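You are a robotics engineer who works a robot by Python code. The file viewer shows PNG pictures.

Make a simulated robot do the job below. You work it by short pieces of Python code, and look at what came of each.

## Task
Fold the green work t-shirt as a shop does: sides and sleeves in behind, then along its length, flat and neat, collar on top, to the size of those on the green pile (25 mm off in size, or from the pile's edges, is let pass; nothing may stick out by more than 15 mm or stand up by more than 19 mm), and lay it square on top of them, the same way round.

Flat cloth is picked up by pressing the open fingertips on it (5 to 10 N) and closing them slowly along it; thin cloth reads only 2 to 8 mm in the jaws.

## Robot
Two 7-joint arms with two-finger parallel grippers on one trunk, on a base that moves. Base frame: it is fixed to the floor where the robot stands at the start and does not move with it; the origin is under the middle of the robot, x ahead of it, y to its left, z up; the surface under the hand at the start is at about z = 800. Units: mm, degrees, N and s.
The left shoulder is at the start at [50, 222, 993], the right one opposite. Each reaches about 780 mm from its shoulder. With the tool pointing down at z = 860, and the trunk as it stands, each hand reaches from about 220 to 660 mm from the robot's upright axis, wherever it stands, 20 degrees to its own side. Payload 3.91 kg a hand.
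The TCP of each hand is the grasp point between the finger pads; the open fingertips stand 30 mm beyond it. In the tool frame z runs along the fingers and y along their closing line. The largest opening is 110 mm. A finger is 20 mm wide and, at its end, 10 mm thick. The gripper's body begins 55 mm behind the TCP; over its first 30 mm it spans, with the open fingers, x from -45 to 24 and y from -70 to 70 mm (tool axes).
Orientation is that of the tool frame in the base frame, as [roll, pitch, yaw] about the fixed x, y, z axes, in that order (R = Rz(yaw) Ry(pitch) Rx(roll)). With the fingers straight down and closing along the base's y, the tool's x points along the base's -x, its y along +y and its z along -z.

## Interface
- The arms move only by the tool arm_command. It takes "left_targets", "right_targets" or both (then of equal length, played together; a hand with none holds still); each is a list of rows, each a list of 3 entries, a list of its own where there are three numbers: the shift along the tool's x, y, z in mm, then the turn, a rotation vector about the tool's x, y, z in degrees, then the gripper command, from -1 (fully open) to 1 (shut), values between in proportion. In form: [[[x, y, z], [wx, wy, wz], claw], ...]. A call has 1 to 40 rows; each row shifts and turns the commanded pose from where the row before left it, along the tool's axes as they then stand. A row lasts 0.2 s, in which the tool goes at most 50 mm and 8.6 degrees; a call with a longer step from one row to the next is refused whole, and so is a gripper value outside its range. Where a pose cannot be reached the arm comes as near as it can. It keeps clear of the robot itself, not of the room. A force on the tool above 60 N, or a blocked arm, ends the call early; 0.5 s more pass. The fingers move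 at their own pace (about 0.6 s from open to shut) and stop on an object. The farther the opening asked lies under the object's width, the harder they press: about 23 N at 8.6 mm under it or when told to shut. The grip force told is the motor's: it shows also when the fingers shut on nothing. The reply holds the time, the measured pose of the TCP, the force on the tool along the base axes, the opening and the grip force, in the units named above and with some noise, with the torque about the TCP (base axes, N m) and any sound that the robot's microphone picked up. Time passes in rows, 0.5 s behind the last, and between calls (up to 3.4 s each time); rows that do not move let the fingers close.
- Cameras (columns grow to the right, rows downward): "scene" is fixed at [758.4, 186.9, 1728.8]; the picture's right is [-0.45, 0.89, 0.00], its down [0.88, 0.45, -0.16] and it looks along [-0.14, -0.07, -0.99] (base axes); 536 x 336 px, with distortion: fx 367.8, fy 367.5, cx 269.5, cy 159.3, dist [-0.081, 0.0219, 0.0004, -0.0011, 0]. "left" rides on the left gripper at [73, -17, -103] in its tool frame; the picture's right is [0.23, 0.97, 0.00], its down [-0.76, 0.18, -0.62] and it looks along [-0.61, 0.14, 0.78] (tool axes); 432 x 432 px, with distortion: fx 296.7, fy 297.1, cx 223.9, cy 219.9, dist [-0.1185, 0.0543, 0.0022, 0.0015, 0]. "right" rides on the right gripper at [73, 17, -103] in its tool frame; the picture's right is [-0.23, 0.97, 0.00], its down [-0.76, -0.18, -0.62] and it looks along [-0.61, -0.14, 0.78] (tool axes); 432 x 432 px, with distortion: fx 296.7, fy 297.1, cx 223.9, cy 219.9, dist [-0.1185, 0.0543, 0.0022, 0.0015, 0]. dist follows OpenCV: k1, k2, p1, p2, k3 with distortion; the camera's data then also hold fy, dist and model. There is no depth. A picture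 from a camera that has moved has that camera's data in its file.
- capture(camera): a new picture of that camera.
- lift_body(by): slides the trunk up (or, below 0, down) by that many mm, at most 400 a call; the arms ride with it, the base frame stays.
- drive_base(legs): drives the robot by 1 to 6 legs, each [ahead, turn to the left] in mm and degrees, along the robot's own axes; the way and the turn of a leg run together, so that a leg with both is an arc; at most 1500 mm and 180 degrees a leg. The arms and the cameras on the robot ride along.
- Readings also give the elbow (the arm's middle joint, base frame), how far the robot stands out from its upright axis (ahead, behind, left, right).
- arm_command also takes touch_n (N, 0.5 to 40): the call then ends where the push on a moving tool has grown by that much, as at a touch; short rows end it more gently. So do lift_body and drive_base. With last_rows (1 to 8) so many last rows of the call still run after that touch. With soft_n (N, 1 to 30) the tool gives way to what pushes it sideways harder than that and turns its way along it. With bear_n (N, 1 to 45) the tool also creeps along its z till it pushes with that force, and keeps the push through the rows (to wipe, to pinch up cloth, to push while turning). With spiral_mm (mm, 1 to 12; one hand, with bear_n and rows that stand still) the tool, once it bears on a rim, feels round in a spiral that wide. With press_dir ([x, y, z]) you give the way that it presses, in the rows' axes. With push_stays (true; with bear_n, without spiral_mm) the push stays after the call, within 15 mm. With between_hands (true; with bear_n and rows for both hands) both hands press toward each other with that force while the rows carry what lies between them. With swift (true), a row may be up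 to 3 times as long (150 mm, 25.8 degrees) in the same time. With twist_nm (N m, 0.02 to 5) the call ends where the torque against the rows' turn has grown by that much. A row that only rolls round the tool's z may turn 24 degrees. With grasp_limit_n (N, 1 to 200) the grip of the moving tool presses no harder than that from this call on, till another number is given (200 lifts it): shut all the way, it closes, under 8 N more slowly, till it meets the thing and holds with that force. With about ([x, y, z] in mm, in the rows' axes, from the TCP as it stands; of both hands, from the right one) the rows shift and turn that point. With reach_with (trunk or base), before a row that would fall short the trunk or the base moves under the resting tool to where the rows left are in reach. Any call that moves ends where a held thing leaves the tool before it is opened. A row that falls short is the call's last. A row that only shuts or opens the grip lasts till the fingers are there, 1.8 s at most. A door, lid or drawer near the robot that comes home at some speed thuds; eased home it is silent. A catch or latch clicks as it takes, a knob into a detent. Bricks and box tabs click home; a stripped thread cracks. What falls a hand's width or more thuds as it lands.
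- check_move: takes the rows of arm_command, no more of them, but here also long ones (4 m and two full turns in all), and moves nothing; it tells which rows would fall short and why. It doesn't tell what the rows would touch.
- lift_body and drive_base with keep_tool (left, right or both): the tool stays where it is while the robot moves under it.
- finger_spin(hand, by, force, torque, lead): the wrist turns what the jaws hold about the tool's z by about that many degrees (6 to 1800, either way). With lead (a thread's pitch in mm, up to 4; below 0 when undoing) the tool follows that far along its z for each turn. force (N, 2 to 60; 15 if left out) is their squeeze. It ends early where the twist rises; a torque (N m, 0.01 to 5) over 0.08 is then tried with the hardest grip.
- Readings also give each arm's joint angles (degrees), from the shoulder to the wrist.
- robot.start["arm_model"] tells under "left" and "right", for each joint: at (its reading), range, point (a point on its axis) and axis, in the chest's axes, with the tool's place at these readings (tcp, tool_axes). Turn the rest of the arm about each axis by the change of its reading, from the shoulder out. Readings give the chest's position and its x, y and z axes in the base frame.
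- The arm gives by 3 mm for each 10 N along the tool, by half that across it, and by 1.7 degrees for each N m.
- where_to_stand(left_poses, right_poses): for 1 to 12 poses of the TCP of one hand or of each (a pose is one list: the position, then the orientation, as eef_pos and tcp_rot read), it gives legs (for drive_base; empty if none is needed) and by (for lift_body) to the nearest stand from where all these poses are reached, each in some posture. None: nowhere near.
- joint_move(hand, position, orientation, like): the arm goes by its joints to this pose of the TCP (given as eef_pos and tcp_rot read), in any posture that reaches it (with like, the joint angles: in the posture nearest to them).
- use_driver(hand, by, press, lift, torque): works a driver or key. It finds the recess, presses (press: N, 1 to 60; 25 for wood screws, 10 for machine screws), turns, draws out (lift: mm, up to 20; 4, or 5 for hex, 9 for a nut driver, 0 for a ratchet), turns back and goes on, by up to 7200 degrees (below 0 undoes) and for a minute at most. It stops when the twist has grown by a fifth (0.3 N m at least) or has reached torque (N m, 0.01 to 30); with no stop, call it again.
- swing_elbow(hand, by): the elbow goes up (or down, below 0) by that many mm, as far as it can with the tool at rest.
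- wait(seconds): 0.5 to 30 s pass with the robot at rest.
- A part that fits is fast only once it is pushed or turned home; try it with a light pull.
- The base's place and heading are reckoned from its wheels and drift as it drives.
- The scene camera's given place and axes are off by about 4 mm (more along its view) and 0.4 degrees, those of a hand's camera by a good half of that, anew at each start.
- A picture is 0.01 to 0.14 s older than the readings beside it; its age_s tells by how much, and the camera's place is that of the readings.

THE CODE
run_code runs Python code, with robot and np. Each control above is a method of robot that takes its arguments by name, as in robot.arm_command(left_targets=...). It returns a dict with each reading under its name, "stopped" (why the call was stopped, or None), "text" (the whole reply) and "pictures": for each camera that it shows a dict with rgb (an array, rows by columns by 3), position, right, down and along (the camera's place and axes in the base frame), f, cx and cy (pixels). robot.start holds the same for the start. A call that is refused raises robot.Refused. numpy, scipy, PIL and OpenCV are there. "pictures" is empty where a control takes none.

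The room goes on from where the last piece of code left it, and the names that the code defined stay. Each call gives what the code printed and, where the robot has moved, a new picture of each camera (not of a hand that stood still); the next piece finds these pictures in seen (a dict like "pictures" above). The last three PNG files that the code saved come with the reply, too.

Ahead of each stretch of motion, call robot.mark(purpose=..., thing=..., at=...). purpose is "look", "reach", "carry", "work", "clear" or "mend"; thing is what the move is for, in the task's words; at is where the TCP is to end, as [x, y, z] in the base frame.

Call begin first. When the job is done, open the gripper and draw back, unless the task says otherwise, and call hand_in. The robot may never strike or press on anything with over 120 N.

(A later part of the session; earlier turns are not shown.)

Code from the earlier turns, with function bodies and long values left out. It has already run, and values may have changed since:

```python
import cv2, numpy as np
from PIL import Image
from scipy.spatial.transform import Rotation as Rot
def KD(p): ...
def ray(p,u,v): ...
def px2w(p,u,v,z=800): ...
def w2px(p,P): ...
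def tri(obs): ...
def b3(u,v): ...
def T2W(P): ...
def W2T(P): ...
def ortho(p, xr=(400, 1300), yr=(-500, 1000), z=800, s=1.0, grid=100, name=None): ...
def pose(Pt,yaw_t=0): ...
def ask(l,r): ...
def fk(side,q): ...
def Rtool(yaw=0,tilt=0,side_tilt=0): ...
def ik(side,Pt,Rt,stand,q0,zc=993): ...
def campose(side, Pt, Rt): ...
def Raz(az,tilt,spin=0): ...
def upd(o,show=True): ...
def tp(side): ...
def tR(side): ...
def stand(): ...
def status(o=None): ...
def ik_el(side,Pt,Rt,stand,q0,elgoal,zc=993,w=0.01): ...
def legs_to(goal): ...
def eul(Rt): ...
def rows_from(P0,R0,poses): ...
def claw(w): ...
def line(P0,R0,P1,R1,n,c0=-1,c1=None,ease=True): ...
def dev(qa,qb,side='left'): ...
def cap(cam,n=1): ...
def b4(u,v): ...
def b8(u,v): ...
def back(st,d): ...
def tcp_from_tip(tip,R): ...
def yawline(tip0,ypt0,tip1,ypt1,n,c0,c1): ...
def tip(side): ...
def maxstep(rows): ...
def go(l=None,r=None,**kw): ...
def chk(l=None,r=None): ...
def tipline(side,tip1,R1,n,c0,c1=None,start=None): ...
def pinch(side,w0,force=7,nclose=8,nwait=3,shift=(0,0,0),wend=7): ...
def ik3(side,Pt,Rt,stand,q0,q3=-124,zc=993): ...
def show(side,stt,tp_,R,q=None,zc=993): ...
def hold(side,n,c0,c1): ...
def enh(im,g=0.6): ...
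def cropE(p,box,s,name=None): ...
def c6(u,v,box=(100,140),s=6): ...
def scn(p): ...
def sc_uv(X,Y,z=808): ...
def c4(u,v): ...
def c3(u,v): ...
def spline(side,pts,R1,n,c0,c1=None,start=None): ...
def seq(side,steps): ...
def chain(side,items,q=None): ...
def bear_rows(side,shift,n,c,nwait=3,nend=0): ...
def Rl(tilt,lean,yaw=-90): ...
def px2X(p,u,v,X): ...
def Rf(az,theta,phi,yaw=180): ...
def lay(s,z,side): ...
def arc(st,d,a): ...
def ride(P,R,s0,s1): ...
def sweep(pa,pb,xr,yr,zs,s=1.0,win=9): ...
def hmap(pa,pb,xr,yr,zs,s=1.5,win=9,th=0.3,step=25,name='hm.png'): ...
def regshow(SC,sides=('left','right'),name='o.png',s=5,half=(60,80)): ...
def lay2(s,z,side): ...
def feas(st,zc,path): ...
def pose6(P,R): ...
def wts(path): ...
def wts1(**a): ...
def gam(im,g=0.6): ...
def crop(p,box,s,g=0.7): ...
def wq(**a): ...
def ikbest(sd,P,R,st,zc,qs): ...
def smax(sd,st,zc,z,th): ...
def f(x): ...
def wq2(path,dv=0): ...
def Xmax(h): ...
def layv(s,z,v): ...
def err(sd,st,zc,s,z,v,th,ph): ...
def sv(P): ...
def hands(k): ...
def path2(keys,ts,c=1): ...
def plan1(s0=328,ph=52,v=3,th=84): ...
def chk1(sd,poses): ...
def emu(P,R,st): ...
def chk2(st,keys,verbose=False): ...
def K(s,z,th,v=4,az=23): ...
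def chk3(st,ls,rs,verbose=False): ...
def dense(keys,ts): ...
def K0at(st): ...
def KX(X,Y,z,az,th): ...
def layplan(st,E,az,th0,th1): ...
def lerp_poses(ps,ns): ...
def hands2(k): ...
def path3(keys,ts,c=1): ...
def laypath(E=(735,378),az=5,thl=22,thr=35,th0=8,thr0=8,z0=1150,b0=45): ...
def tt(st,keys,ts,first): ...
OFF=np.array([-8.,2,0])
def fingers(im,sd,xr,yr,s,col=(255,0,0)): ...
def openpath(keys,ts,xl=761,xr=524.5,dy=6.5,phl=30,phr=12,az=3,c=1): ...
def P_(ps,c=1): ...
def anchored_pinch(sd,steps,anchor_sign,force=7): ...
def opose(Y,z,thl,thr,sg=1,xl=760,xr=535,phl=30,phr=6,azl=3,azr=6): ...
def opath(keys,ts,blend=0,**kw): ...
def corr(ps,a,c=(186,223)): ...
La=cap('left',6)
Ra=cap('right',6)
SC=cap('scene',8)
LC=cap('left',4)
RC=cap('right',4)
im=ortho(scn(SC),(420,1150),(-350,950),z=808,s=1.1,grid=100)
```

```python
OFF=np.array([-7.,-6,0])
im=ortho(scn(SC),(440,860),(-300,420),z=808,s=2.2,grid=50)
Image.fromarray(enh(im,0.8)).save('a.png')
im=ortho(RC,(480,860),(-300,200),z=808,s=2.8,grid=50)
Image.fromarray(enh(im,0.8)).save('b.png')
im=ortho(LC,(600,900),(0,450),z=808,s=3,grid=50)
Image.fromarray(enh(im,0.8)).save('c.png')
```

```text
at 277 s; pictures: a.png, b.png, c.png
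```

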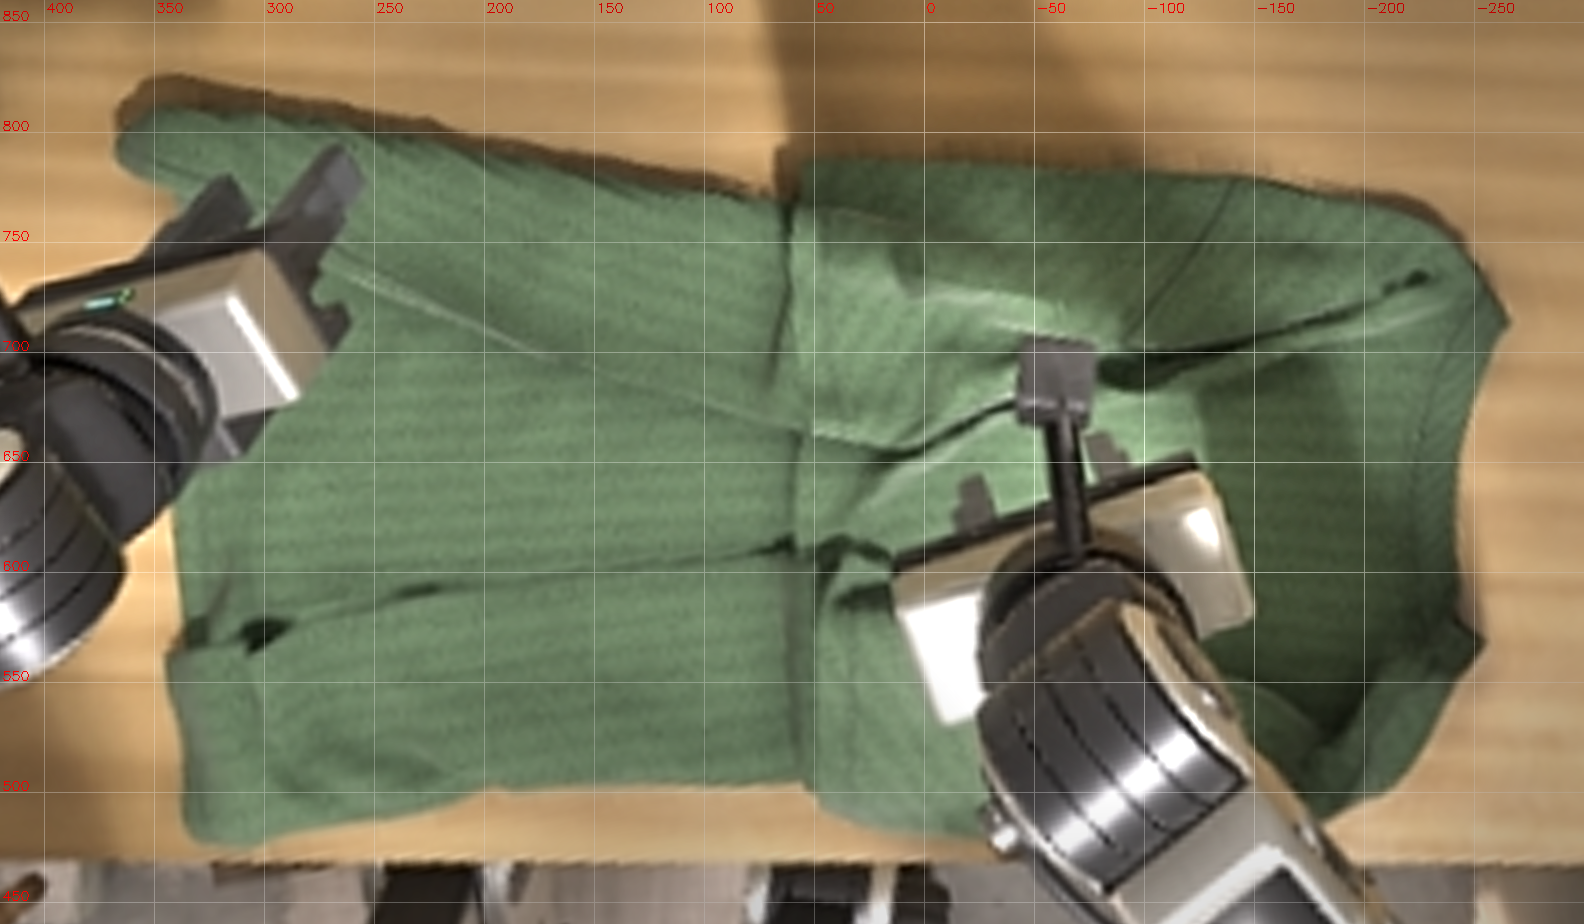

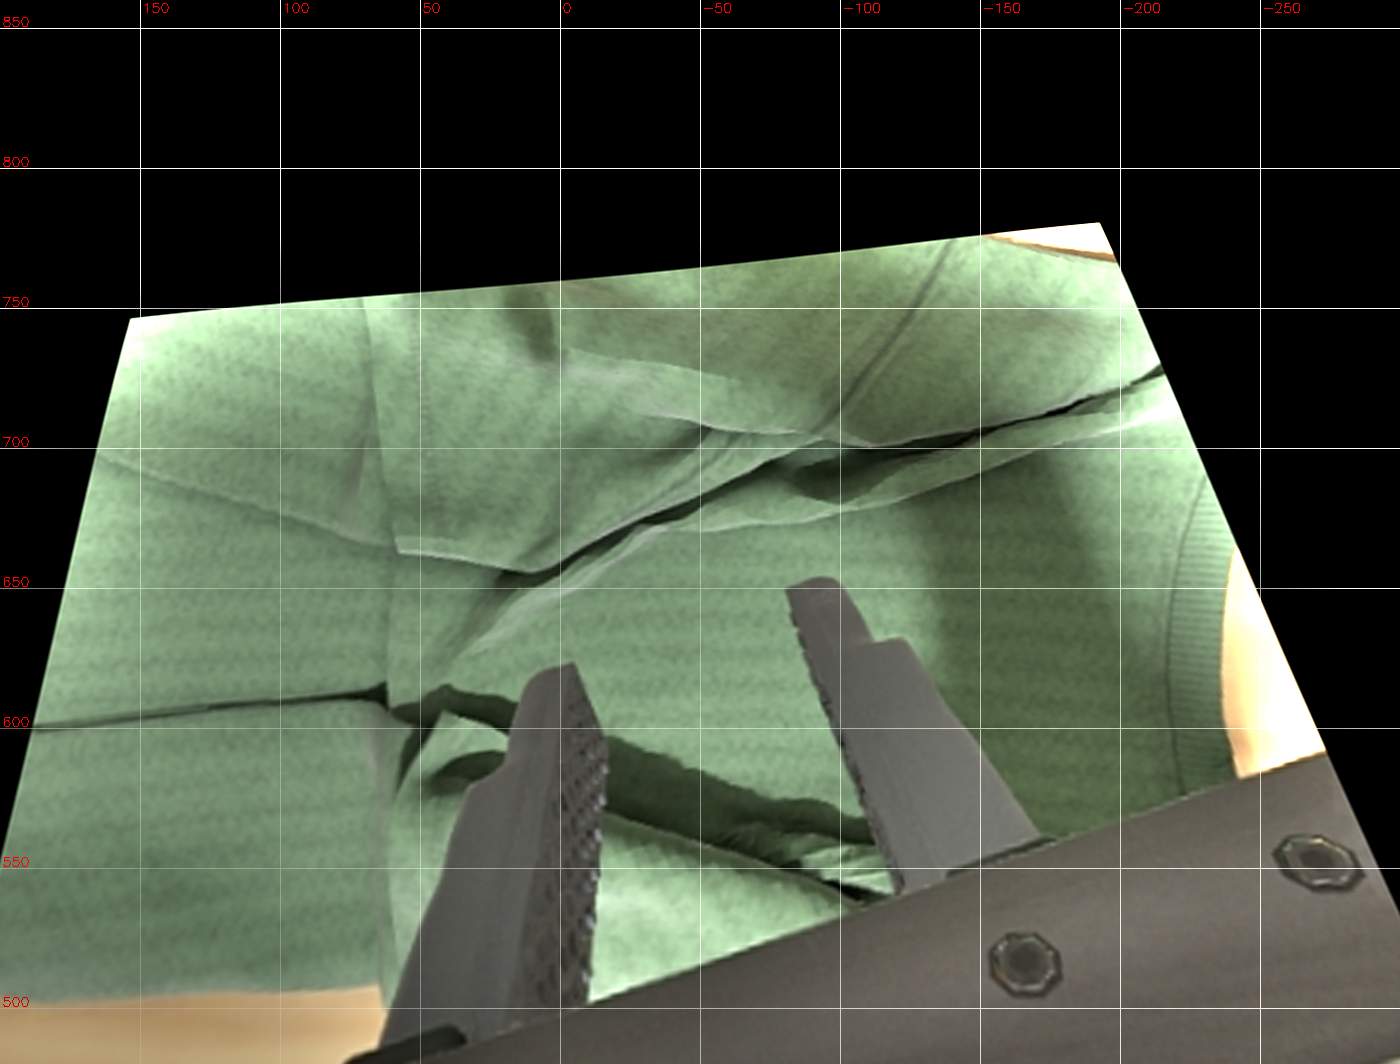

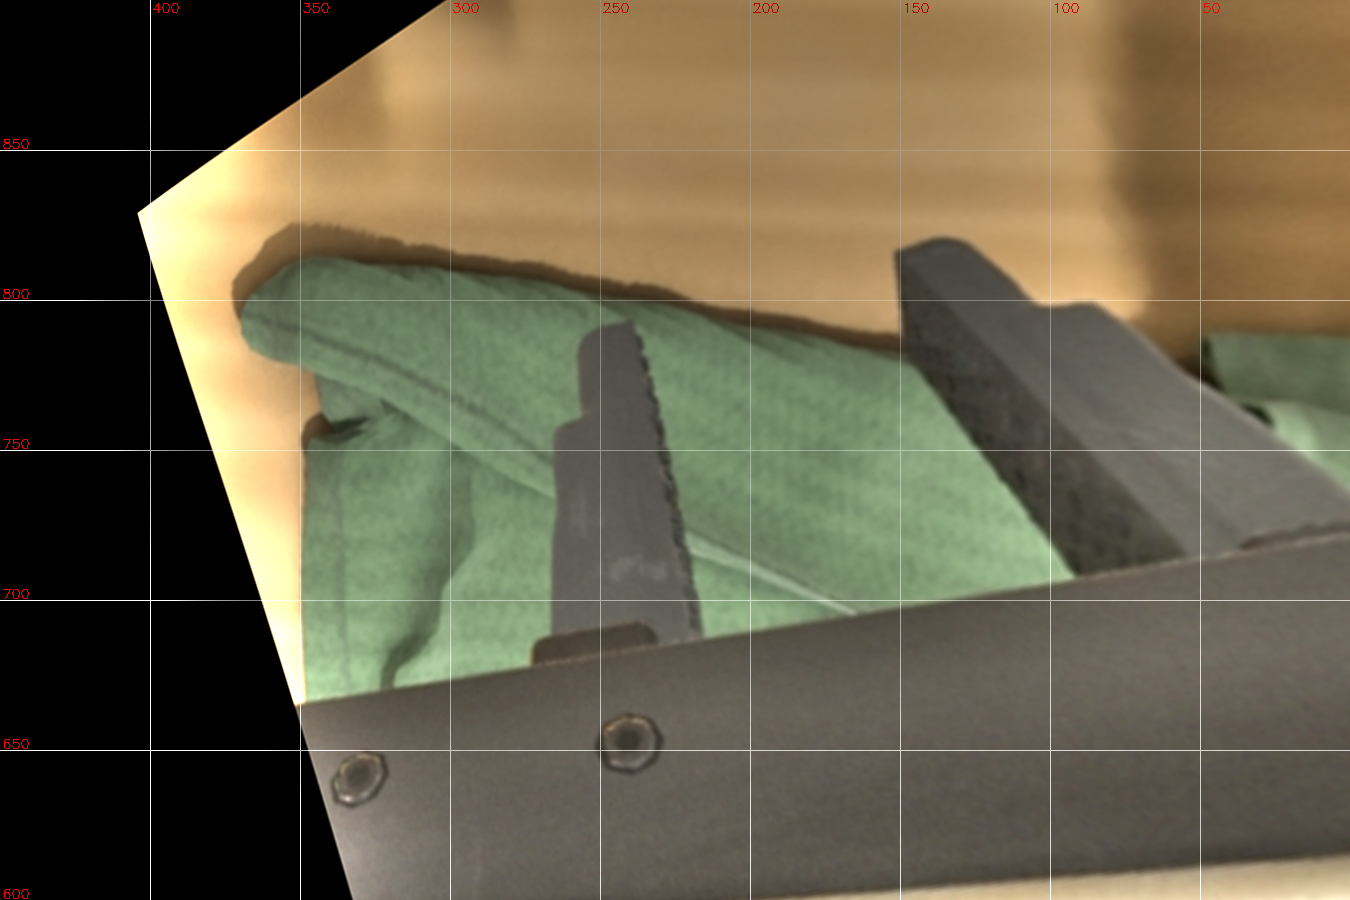

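```python
print([ (j['range']) for j in robot.start['arm_model']['left']['joints']] if 'joints' in robot.start['arm_model']['left'] else robot.start['arm_model']['left'].keys())
for az in (75,-105):
  for R1,R2 in [(Rf(az,0,0),Rf(az+25,0,0))]:
    l=tipline('left',(796,358,850),R1,1,claw(50))+tipline('left',(796,358,800),R1,1,claw(50),start=(np.array([796,358,850.]),R1))+[(tcp_from_tip(np.array([700,410,880.]),R2),R2,1),(tcp_from_tip(np.array([615,435,810.]),R2),R2,1)]
    print(az);chk(l)
R1=Rf(0,0,4)
r=[(tcp_from_tip(np.array(p,float),R),R,1) for p,R in [((500,25,880),R1),((487,25,800),R1),((503,-60,1040),Rf(60,0,4)),((745,-85,815),Rf(110,0,0))]]
chk(None,r)
```

```text
dict_keys(['at', 'range', 'point', 'axis', 'slides', 'tcp', 'tool_axes'])
75
L (np.float64(144.8), np.float64(64.59))
every row is in reach
-105
L (np.float64(144.8), np.float64(125.14))
left hand would fall short: row 1, 2, 3, 4 (row 1: joint 7 at its end (1 is at the shoulder); short by 73.0 mm and 63.0 degrees; another posture of the arm reaches the last pose; with reach_with the robot looks for a place from which the rows are in reach)
R (np.float64(332.0), np.float64(60.0))
every row is in reach
at 277 s; pictures: scene
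```

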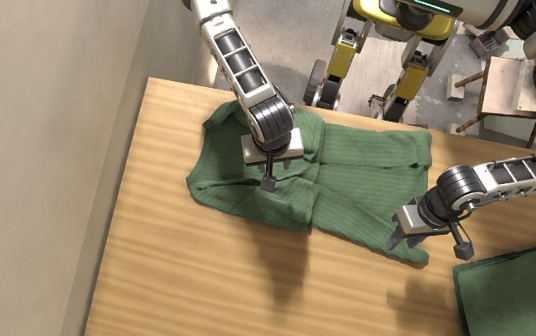

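```python
print(np.round(robot.start['arm_model']['left']['range']),np.round(robot.start['arm_model']['right']['range']))
def PP(lst,c=1): return [(tcp_from_tip(np.array(p,float),R),R,c) for p,R in lst]
for az in (0,20):
    l=PP([((780,25,860),Rf(az,-10,20)),((780,25,800),Rf(az,0,15)),((850,-40,900),Rf(-20,-15,25)),((770,-85,1040),Rf(-40,-20,20)),((650,-85,930),Rf(-55,-15,10)),((535,-85,815),Rf(-70,-15,10))])
    chk(l)
```

```text
[[ -66.  170.]
 [ -23.  147.]
 [-147.  147.]
 [   2.  144.]
 [-164.  164.]
 [-115.  115.]
 [-172.  172.]] [[ -66.  170.]
 [ -23.  147.]
 [-147.  147.]
 [   2.  144.]
 [-164.  164.]
 [-115.  115.]
 [-172.  172.]]
L (np.float64(229.2), np.float64(25.86))
left hand would fall short: row 2, 3, 4, 5, 6 (row 2: joint 2 at its end (1 is at the shoulder); short by 40.0 mm and 8.0 degrees; no clear posture reaches the last pose from here; it does with the base 100.0 mm ahead and 0.0 to the left; it does with the tool turned by [-2.0, -14.0, 5.0] degrees about the base axes; with reach_with the robot looks for a place from which the rows are in reach)
L (np.float64(232.7), np.float64(42.5))
left hand would fall short: row 1, 2, 3, 4, 5, 6 (row 1: joint 2 at its end (1 is at the shoulder); short by 5.0 mm and 0.0 degrees; no clear posture reaches the last pose from here; it does with the base 100.0 mm ahead and 0.0 to the left; it does with the tool turned by [-2.0, -14.0, 5.0] degrees about the base axes; with reach_with the robot looks for a place from which the rows are in reach)
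at 277 s; pictures: scene
```

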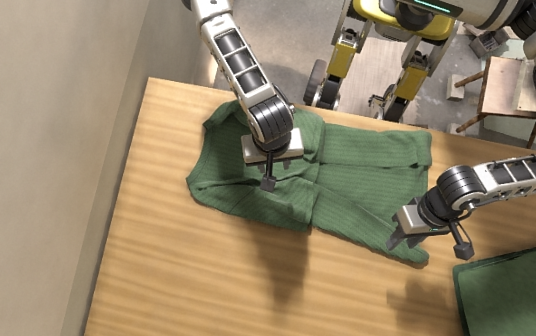

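```python
def Rw(az,ld=0,lean=0):
    ax=np.array([np.sin(np.radians(ld)),-np.cos(np.radians(ld)),0])
    return Rot.from_rotvec(ax*np.radians(lean)).as_matrix()@Rf(az,0,0)
print(np.round(Rw(0,0,15)-Rf(0,0,15),3).max(), Rw(0,0,15)[:,2].round(2))
l=spline('left',[(790,320,905),(796,358,850)],Rf(75,0,4),10,claw(40),claw(56))
r=spline('right',[(740,-5,905),(788,26,850)],Rf(0,0,15),10,claw(40),claw(40))
if chk(l,r):
    robot.mark(purpose='mend',thing='far sleeve tip and far hem corner of the green work t-shirt',at=T2W(l[-1][0]).tolist())
    go(l,r);status()
    SC=cap('scene',6);LC=cap('left',4);RC=cap('right',4)
    Image.fromarray(np.hstack([gam(LC['rgb'],.7),gam(RC['rgb'],.7)])).resize((1728,864),Image.LANCZOS).save('b.png')
    im=ortho(scn(SC),(440,860),(-300,420),z=808,s=2.2,grid=50)
    Image.fromarray(enh(im,0.8)).save('a.png')
    a=ortho(LC,(730,860),(290,410),z=806,s=6,grid=20);b=ortho(RC,(720,850),(-30,100),z=804,s=6,grid=20)
    Image.fromarray(np.hstack([gam(a,.7),gam(b,.7)])).save('c.png')
```

```text
0.0 [ 0.26  0.   -0.97]
L (np.float64(17.2), np.float64(7.59))
R (np.float64(20.6), np.float64(2.3))
every row is in reach
stopped: None t 279.8
  left [795.1 356.7 879.5] F [ 2.3 -0.3 -3. ] w 55.8 gf 0.1 elb [ 555.  510. 1059.] q [ 87.  27. -84.  58.  82. -94. -66.]
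  right [780.6  26.4 878.8] F [-2.1  0.7  1. ] w 40.6 gf 0.0 elb [ 481. -115. 1094.] q [  95.   17. -103.   60.  -89.   70.   36.]
  stand [189.1 221.8  -8.1] chest [117.1, 264.9, 1072.3]
  left [795.1 356.7 879.5] F [ 2.3 -0.3 -3. ] w 55.8 gf 0.1 elb [ 555.  510. 1059.] q [ 87.  27. -84.  58.  82. -94. -66.]
  right [780.6  26.4 878.8] F [-2.1  0.7  1. ] w 40.6 gf 0.0 elb [ 481. -115. 1094.] q [  95.   17. -103.   60.  -89.   70.   36.]
  stand [189.1 221.8  -8.1] chest [117.1, 264.9, 1072.3]
at 280 s; pictures: scene, right, left, b.png, a.png, c.png
```

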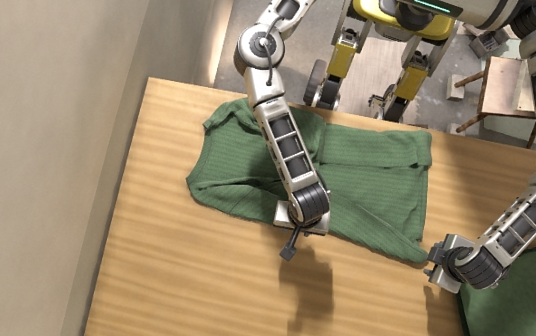

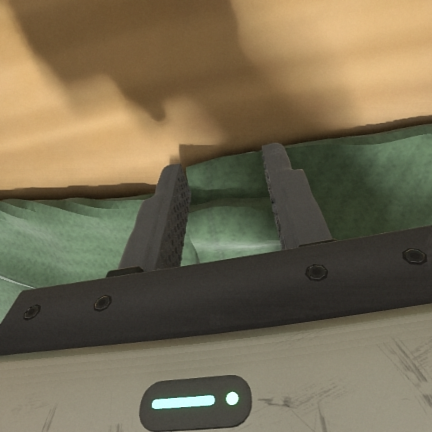

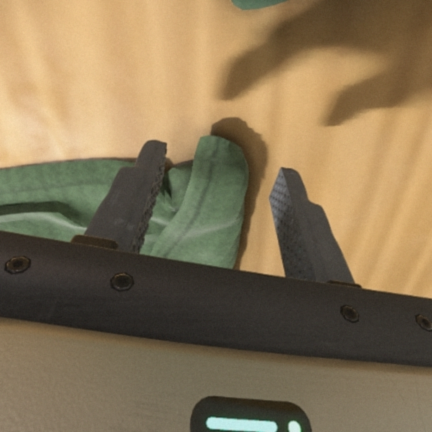

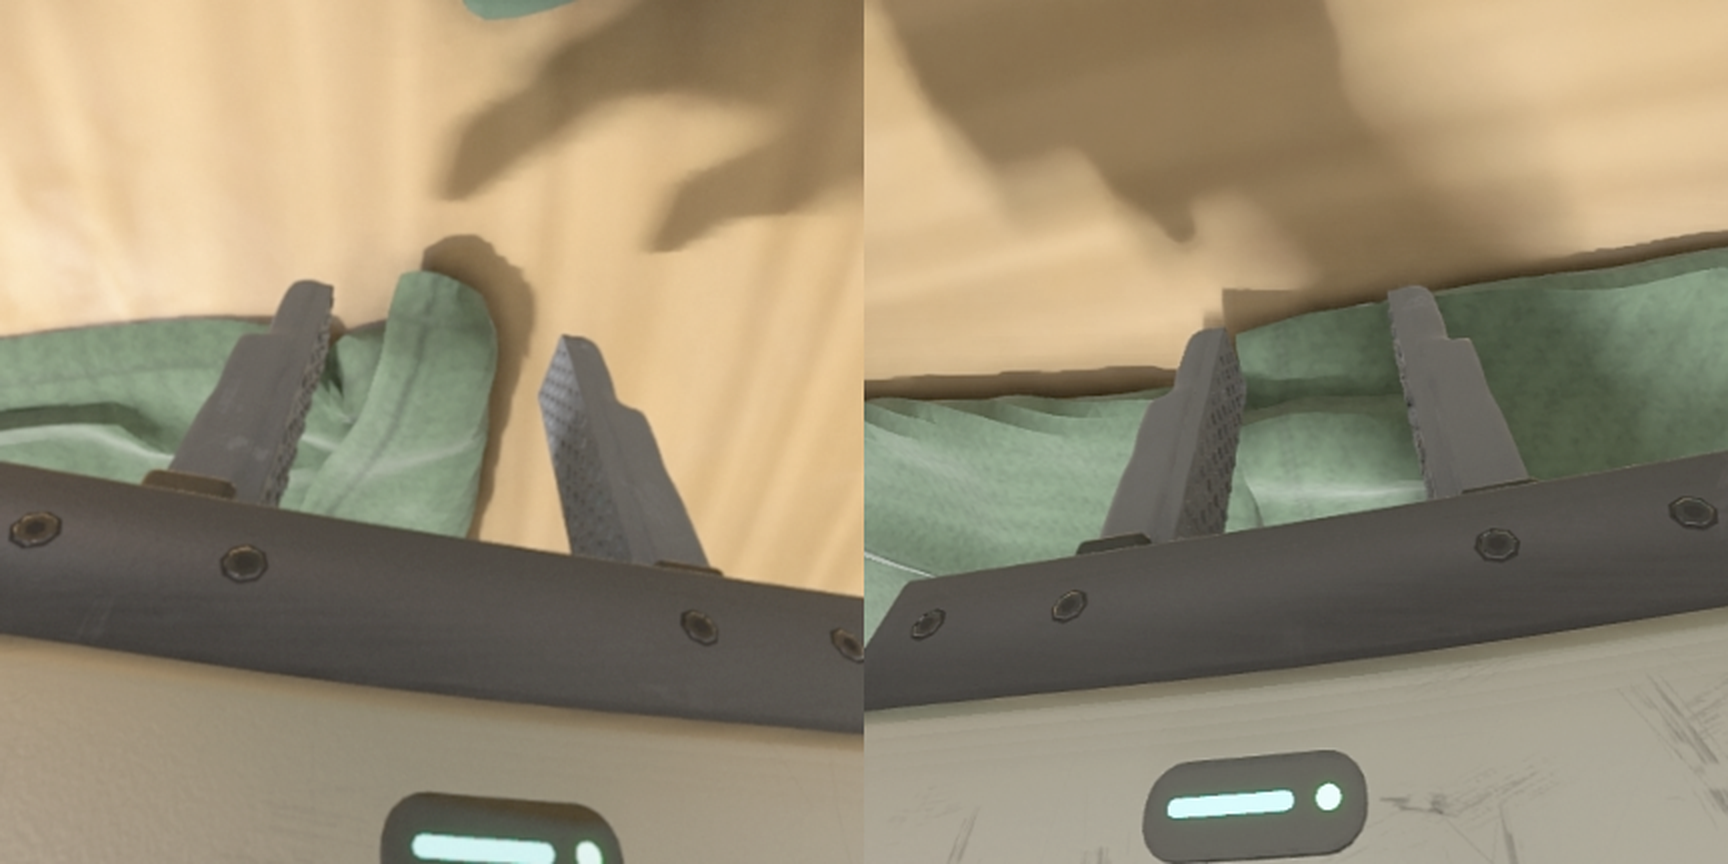

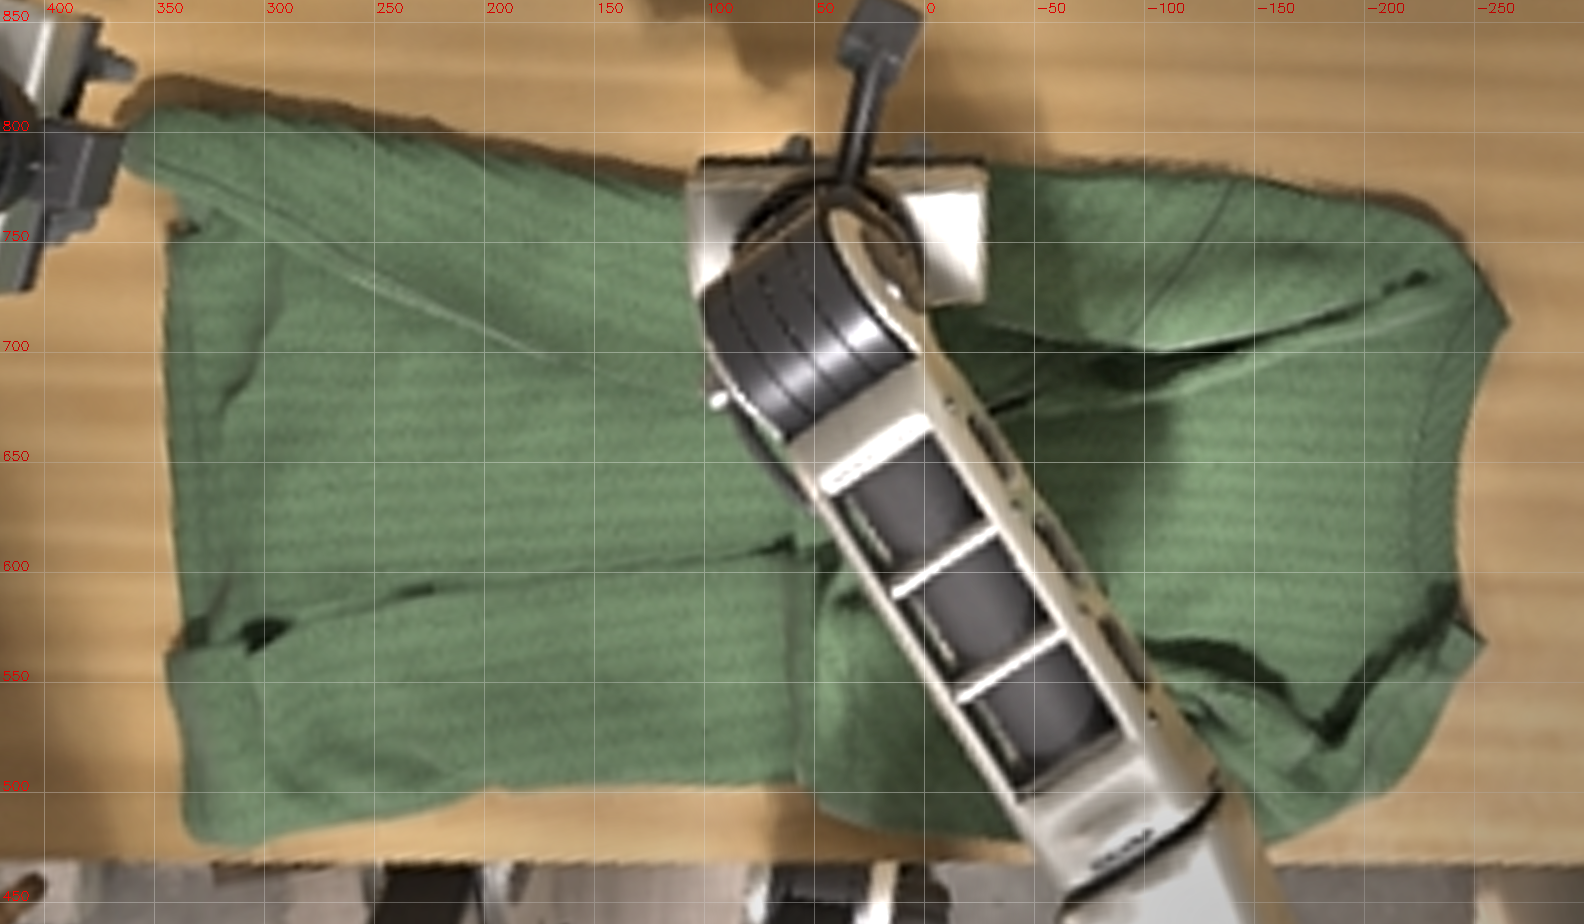

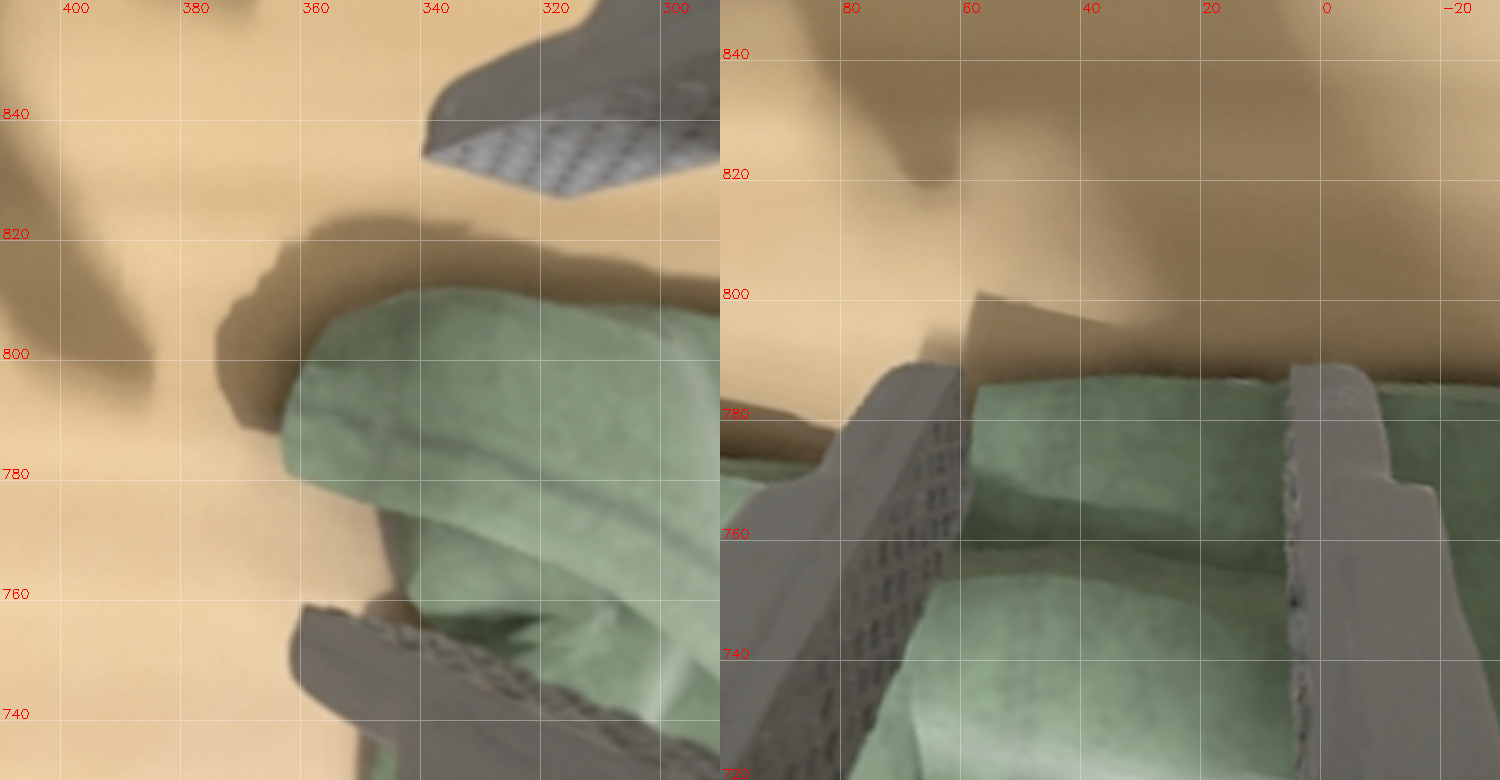

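```python
RL=tR('left');RR=tR('right')
l=seq('left',[((794,355,803.5),Rf(75,0,2),5,52),((794,355,803.5),Rf(75,0,2),5,0),((794,355,803.5),Rf(75,0,2),1,0)])
r=seq('right',[((788,25,812),RR,6,40),((788,25,807),RR,5,40)])
robot.mark(purpose='mend',thing='far sleeve tip and far hem corner of the green work t-shirt',at=T2W(l[-1][0]).tolist())
go(l,r)
pinch('right',40,force=7,nclose=8,nwait=3)
LC=cap('left',3);RC=cap('right',3)
Image.fromarray(np.hstack([gam(LC['rgb'],.7),gam(RC['rgb'],.7)])).resize((1728,864),Image.LANCZOS).save('b.png')
```

```text
stopped: None t 282.2
  left [794.  353.4 834.3] F [ 2.9 -0.5 -2.8] w 4.3 gf 23.2 elb [ 554.  511. 1040.] q [ 83.  27. -86.  57.  83. -88. -66.]
  right [780.1  25.4 835.8] F [-1.5  0.6  1.5] w 40.6 gf 0.0 elb [ 483. -113. 1072.] q [  91.   16. -104.   59.  -91.   66.   36.]
  stand [189.1 221.8  -8.1] chest [117.2, 264.8, 1071.4]
stopped: None t 291.2
  left [793.5 353.5 834.8] F [ 2.3 -0.2 -3. ] w 4.3 gf 23.1 elb [ 554.  511. 1040.] q [ 83.  27. -86.  57.  83. -88. -66.]
  right [780.3  25.5 833.5] F [-1.8 -0.1  7.2] w 5.9 gf 3.0 elb [ 483. -110. 1070.] q [  91.   16. -104.   58.  -91.   66.   36.]
  stand [189.1 221.8  -8.1] chest [116.5, 264.8, 1071.4]
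[788.1  25.4 804.5]
at 291 s; pictures: scene, right, left, b.png
```

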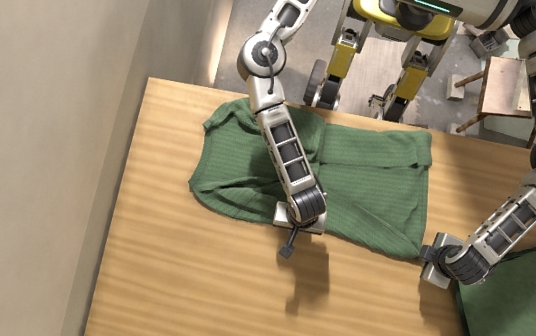

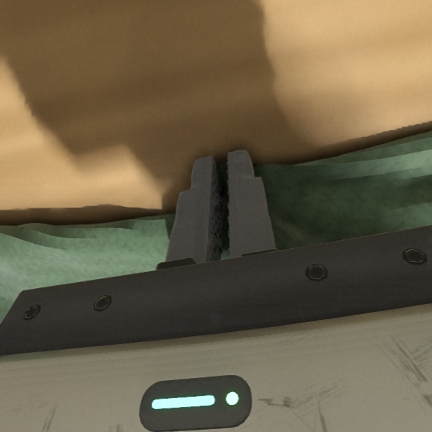

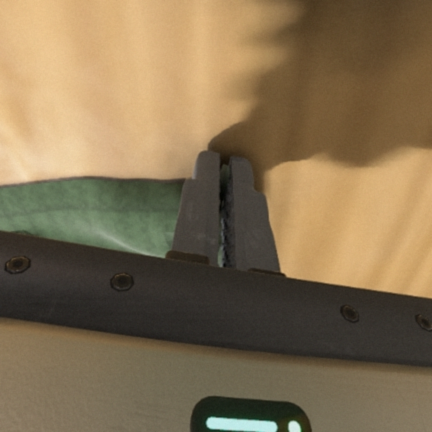

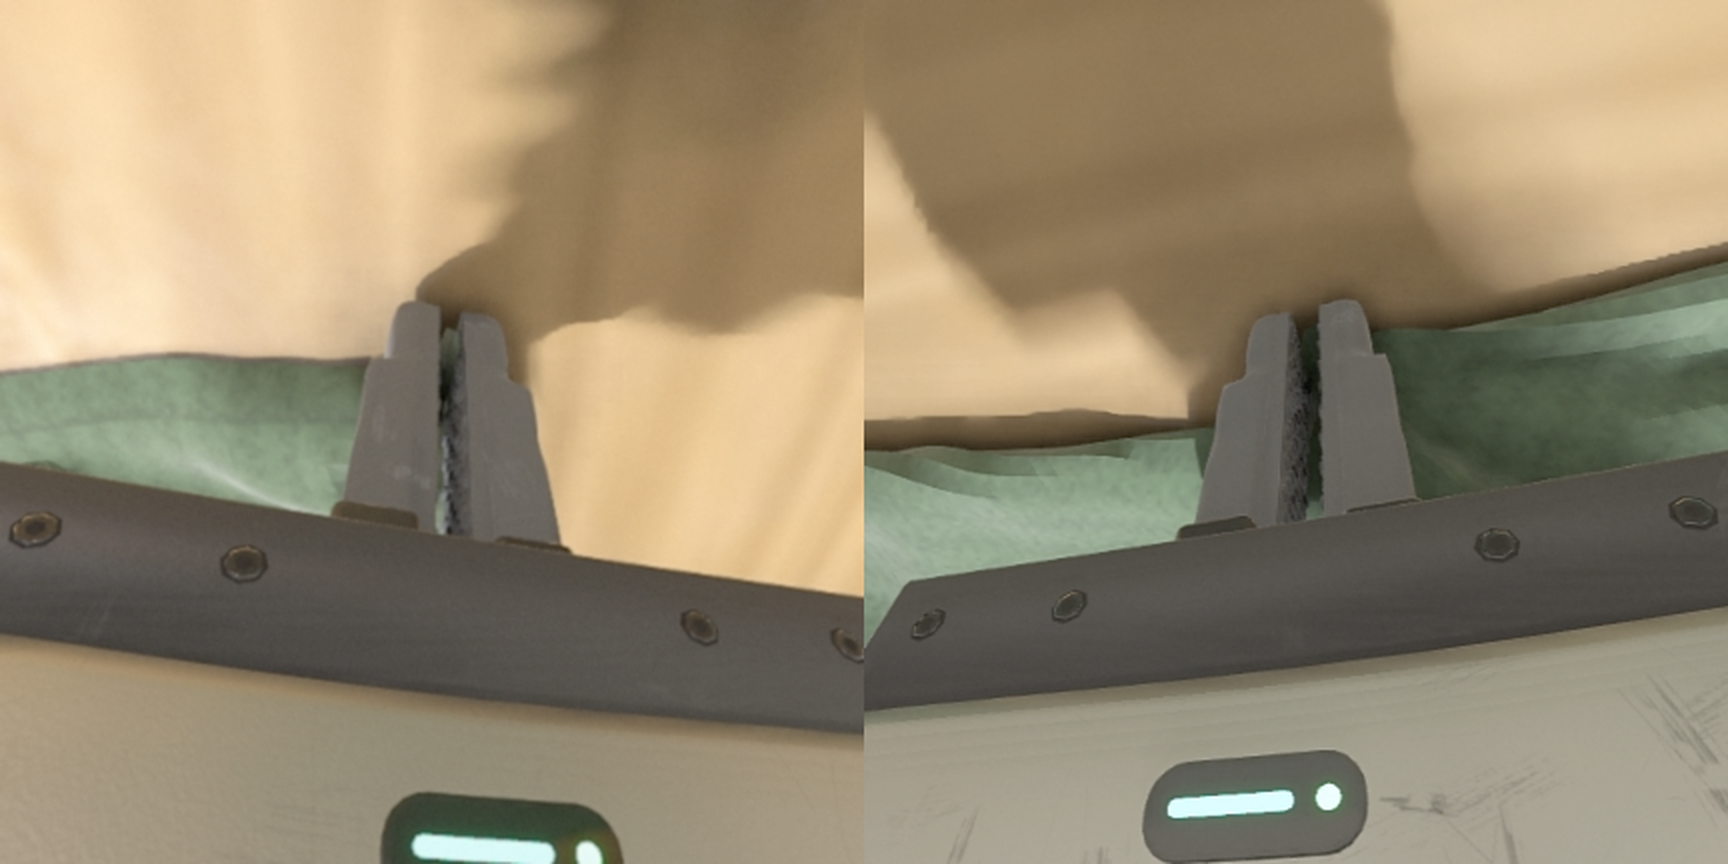

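```python
status()
RR=tR('right');tr=tip('right');tl=tip('left');RL=tR('left')
l=P_([(tl,RL)]*2)+spline('left',[(790,372,840),(760,410,900)],Rf(85,0,0),14,1)
r=P_([(tr,RR)]*2)+spline('right',[(790,5,860),(782,-45,945),(772,-88,1008)],Rw(-60,0,18),14,1)
if chk(l,r):
    robot.mark(purpose='work',thing='far side and sleeve of the green work t-shirt',at=T2W(r[-1][0]).tolist())
    go(l,r)
    SC=cap('scene',6);LC=cap('left',3);RC=cap('right',3)
    Image.fromarray(np.hstack([gam(LC['rgb'],.7),gam(RC['rgb'],.7)])).resize((1728,864),Image.LANCZOS).save('b.png')
    im=ortho(scn(SC),(440,900),(-300,500),z=808,s=2.0,grid=50)
    Image.fromarray(enh(im,0.8)).save('a.png')
```

```text
left [793.5 353.5 834.8] F [ 2.3 -0.2 -3. ] w 4.3 gf 23.1 elb [ 554.  511. 1040.] q [ 83.  27. -86.  57.  83. -88. -66.]
  right [780.3  25.5 833.5] F [-1.8 -0.1  7.2] w 5.9 gf 3.0 elb [ 483. -110. 1070.] q [  91.   16. -104.   58.  -91.   66.   36.]
  stand [189.1 221.8  -8.1] chest [116.5, 264.8, 1071.4]
L (np.float64(9.9), np.float64(0.87))
R (np.float64(20.2), np.float64(5.13))
every row is in reach
stopped: None t 294.9
  left [761.6 409.7 928.8] F [ 2.5  0.5 -0.4] w 4.3 gf 22.8 elb [ 530.  577. 1078.] q [ 90.  41. -81.  72.  87. -98. -56.]
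  right [ 762.1  -89.6 1030.9] F [-0.3  1.   1.1] w 3.5 gf 22.8 elb [ 434. -178. 1157.] q [109.  31. -97.  61. -84.  83.  82.]
  stand [189.1 221.8  -8.1] chest [117.4, 264.9, 1074.8]
at 295 s; pictures: scene, right, left, b.png, a.png
```

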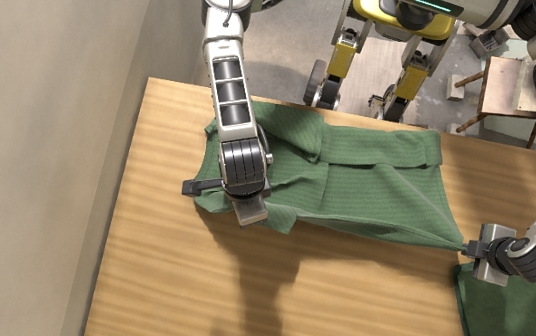

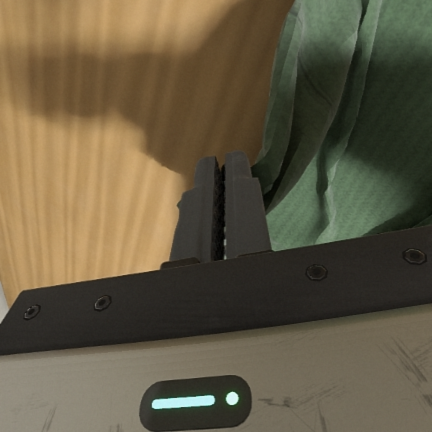

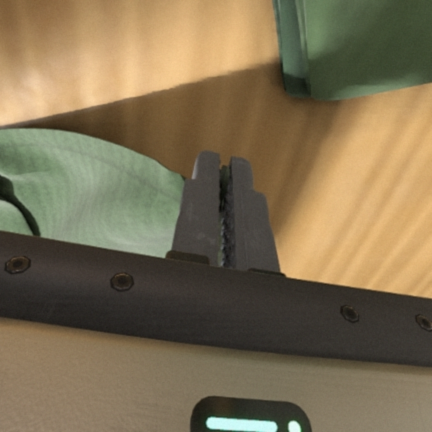

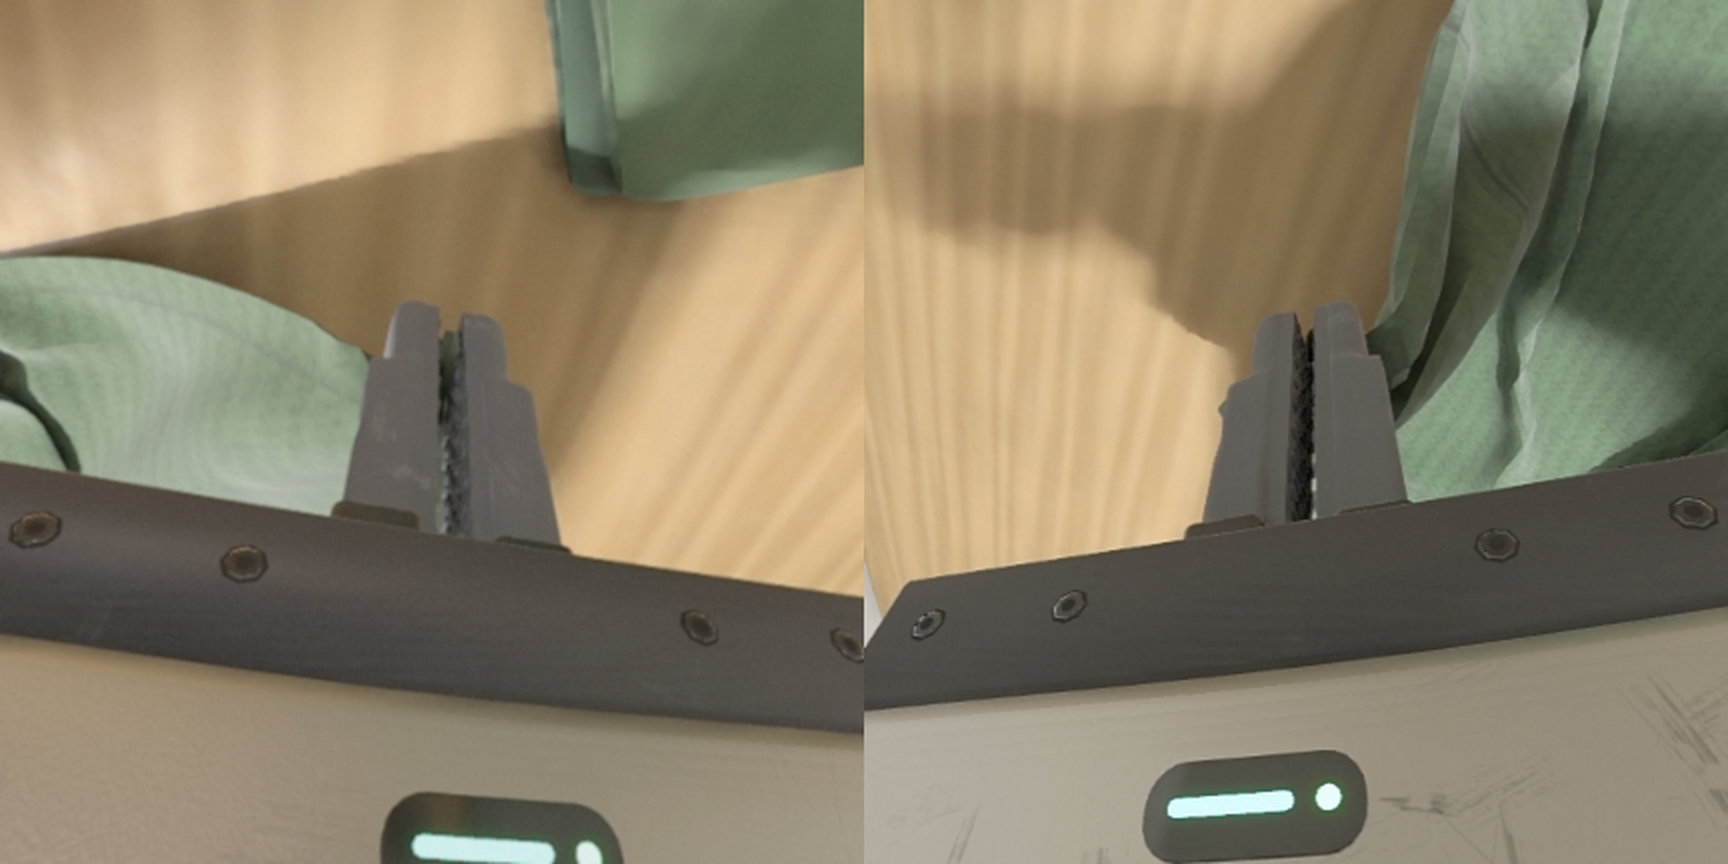

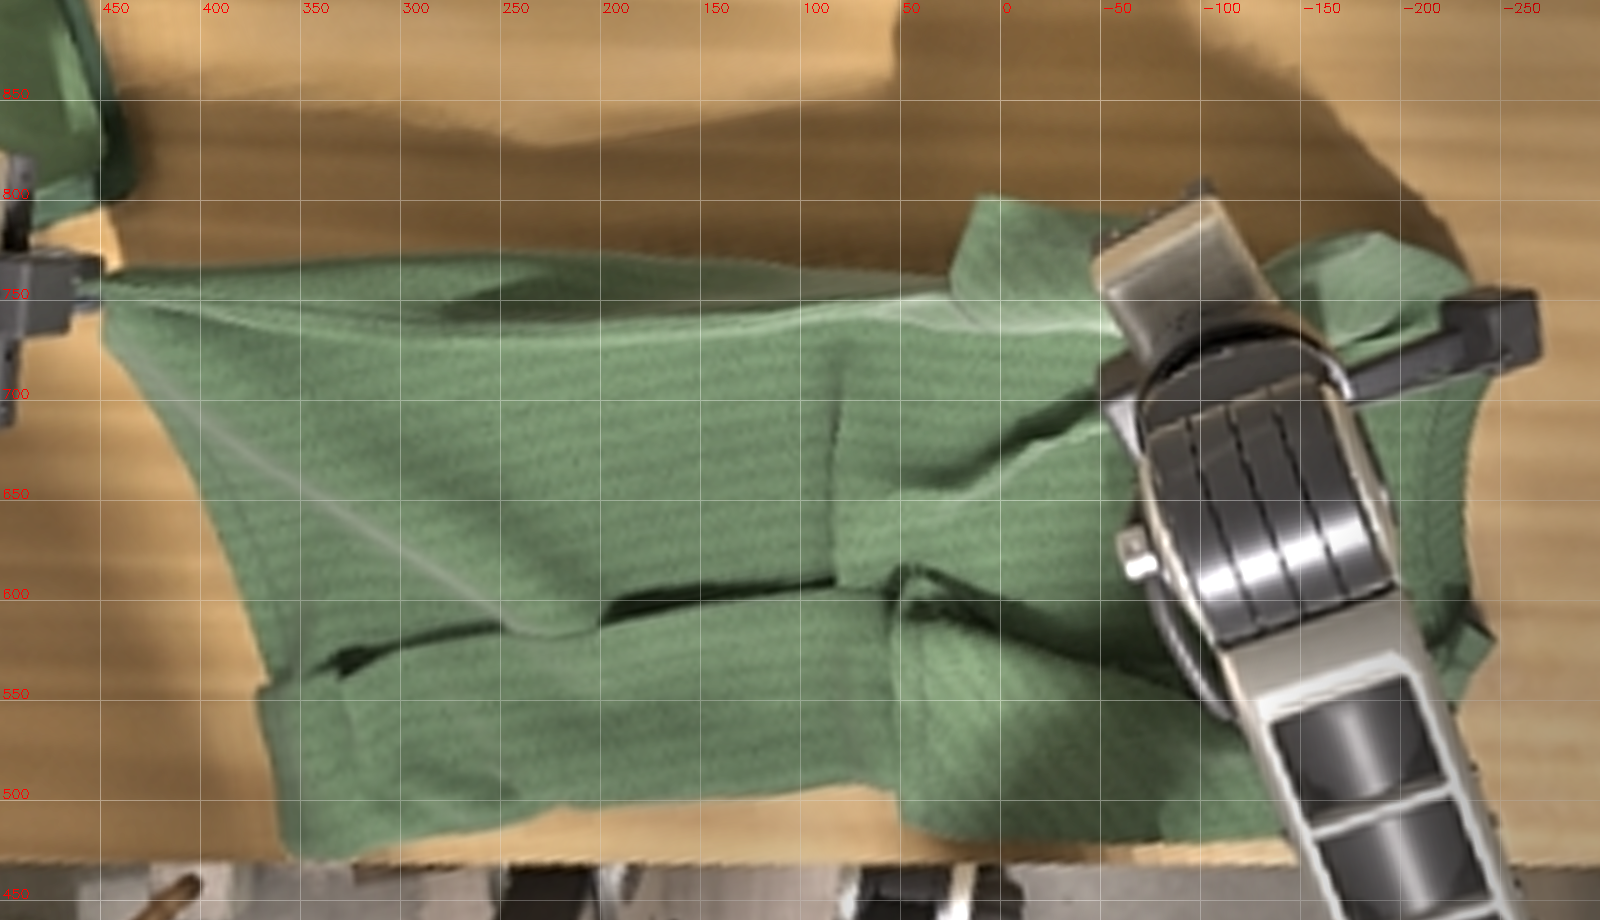

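```python
SC=cap('scene',10);LC=cap('left',6)
p=scn(SC)
pts=[(560,364),(600,378),(650,398),(700,428),(730,449)]
im=gam(LC['rgb'],.7).copy();S=3;im=cv2.resize(im,None,fx=S,fy=S,interpolation=cv2.INTER_CUBIC)
for X,Y in pts:
    uv=w2px(p,T2W(np.array([X,Y,808.])).reshape(1,3))[0]
    for z in range(800,911,10):
        P=px2w(p,uv[0],uv[1],z);q=w2px(LC,np.array(P).reshape(1,3))[0]*S
        if np.all(np.abs(q)<3000):
            cv2.circle(im,tuple(q.round().astype(int)),3,(255,0,0),-1)
            if z%20==0: cv2.putText(im,str(z-800),(int(q[0])+4,int(q[1])),0,.45,(255,255,0),1)
Image.fromarray(im[:850]).save('b.png')
Image.fromarray(enh(ortho(p,(640,840),(250,520),z=808,s=5,grid=0),.8)).save('a.png')
```

```text
at 296 s; pictures: b.png, a.png
```

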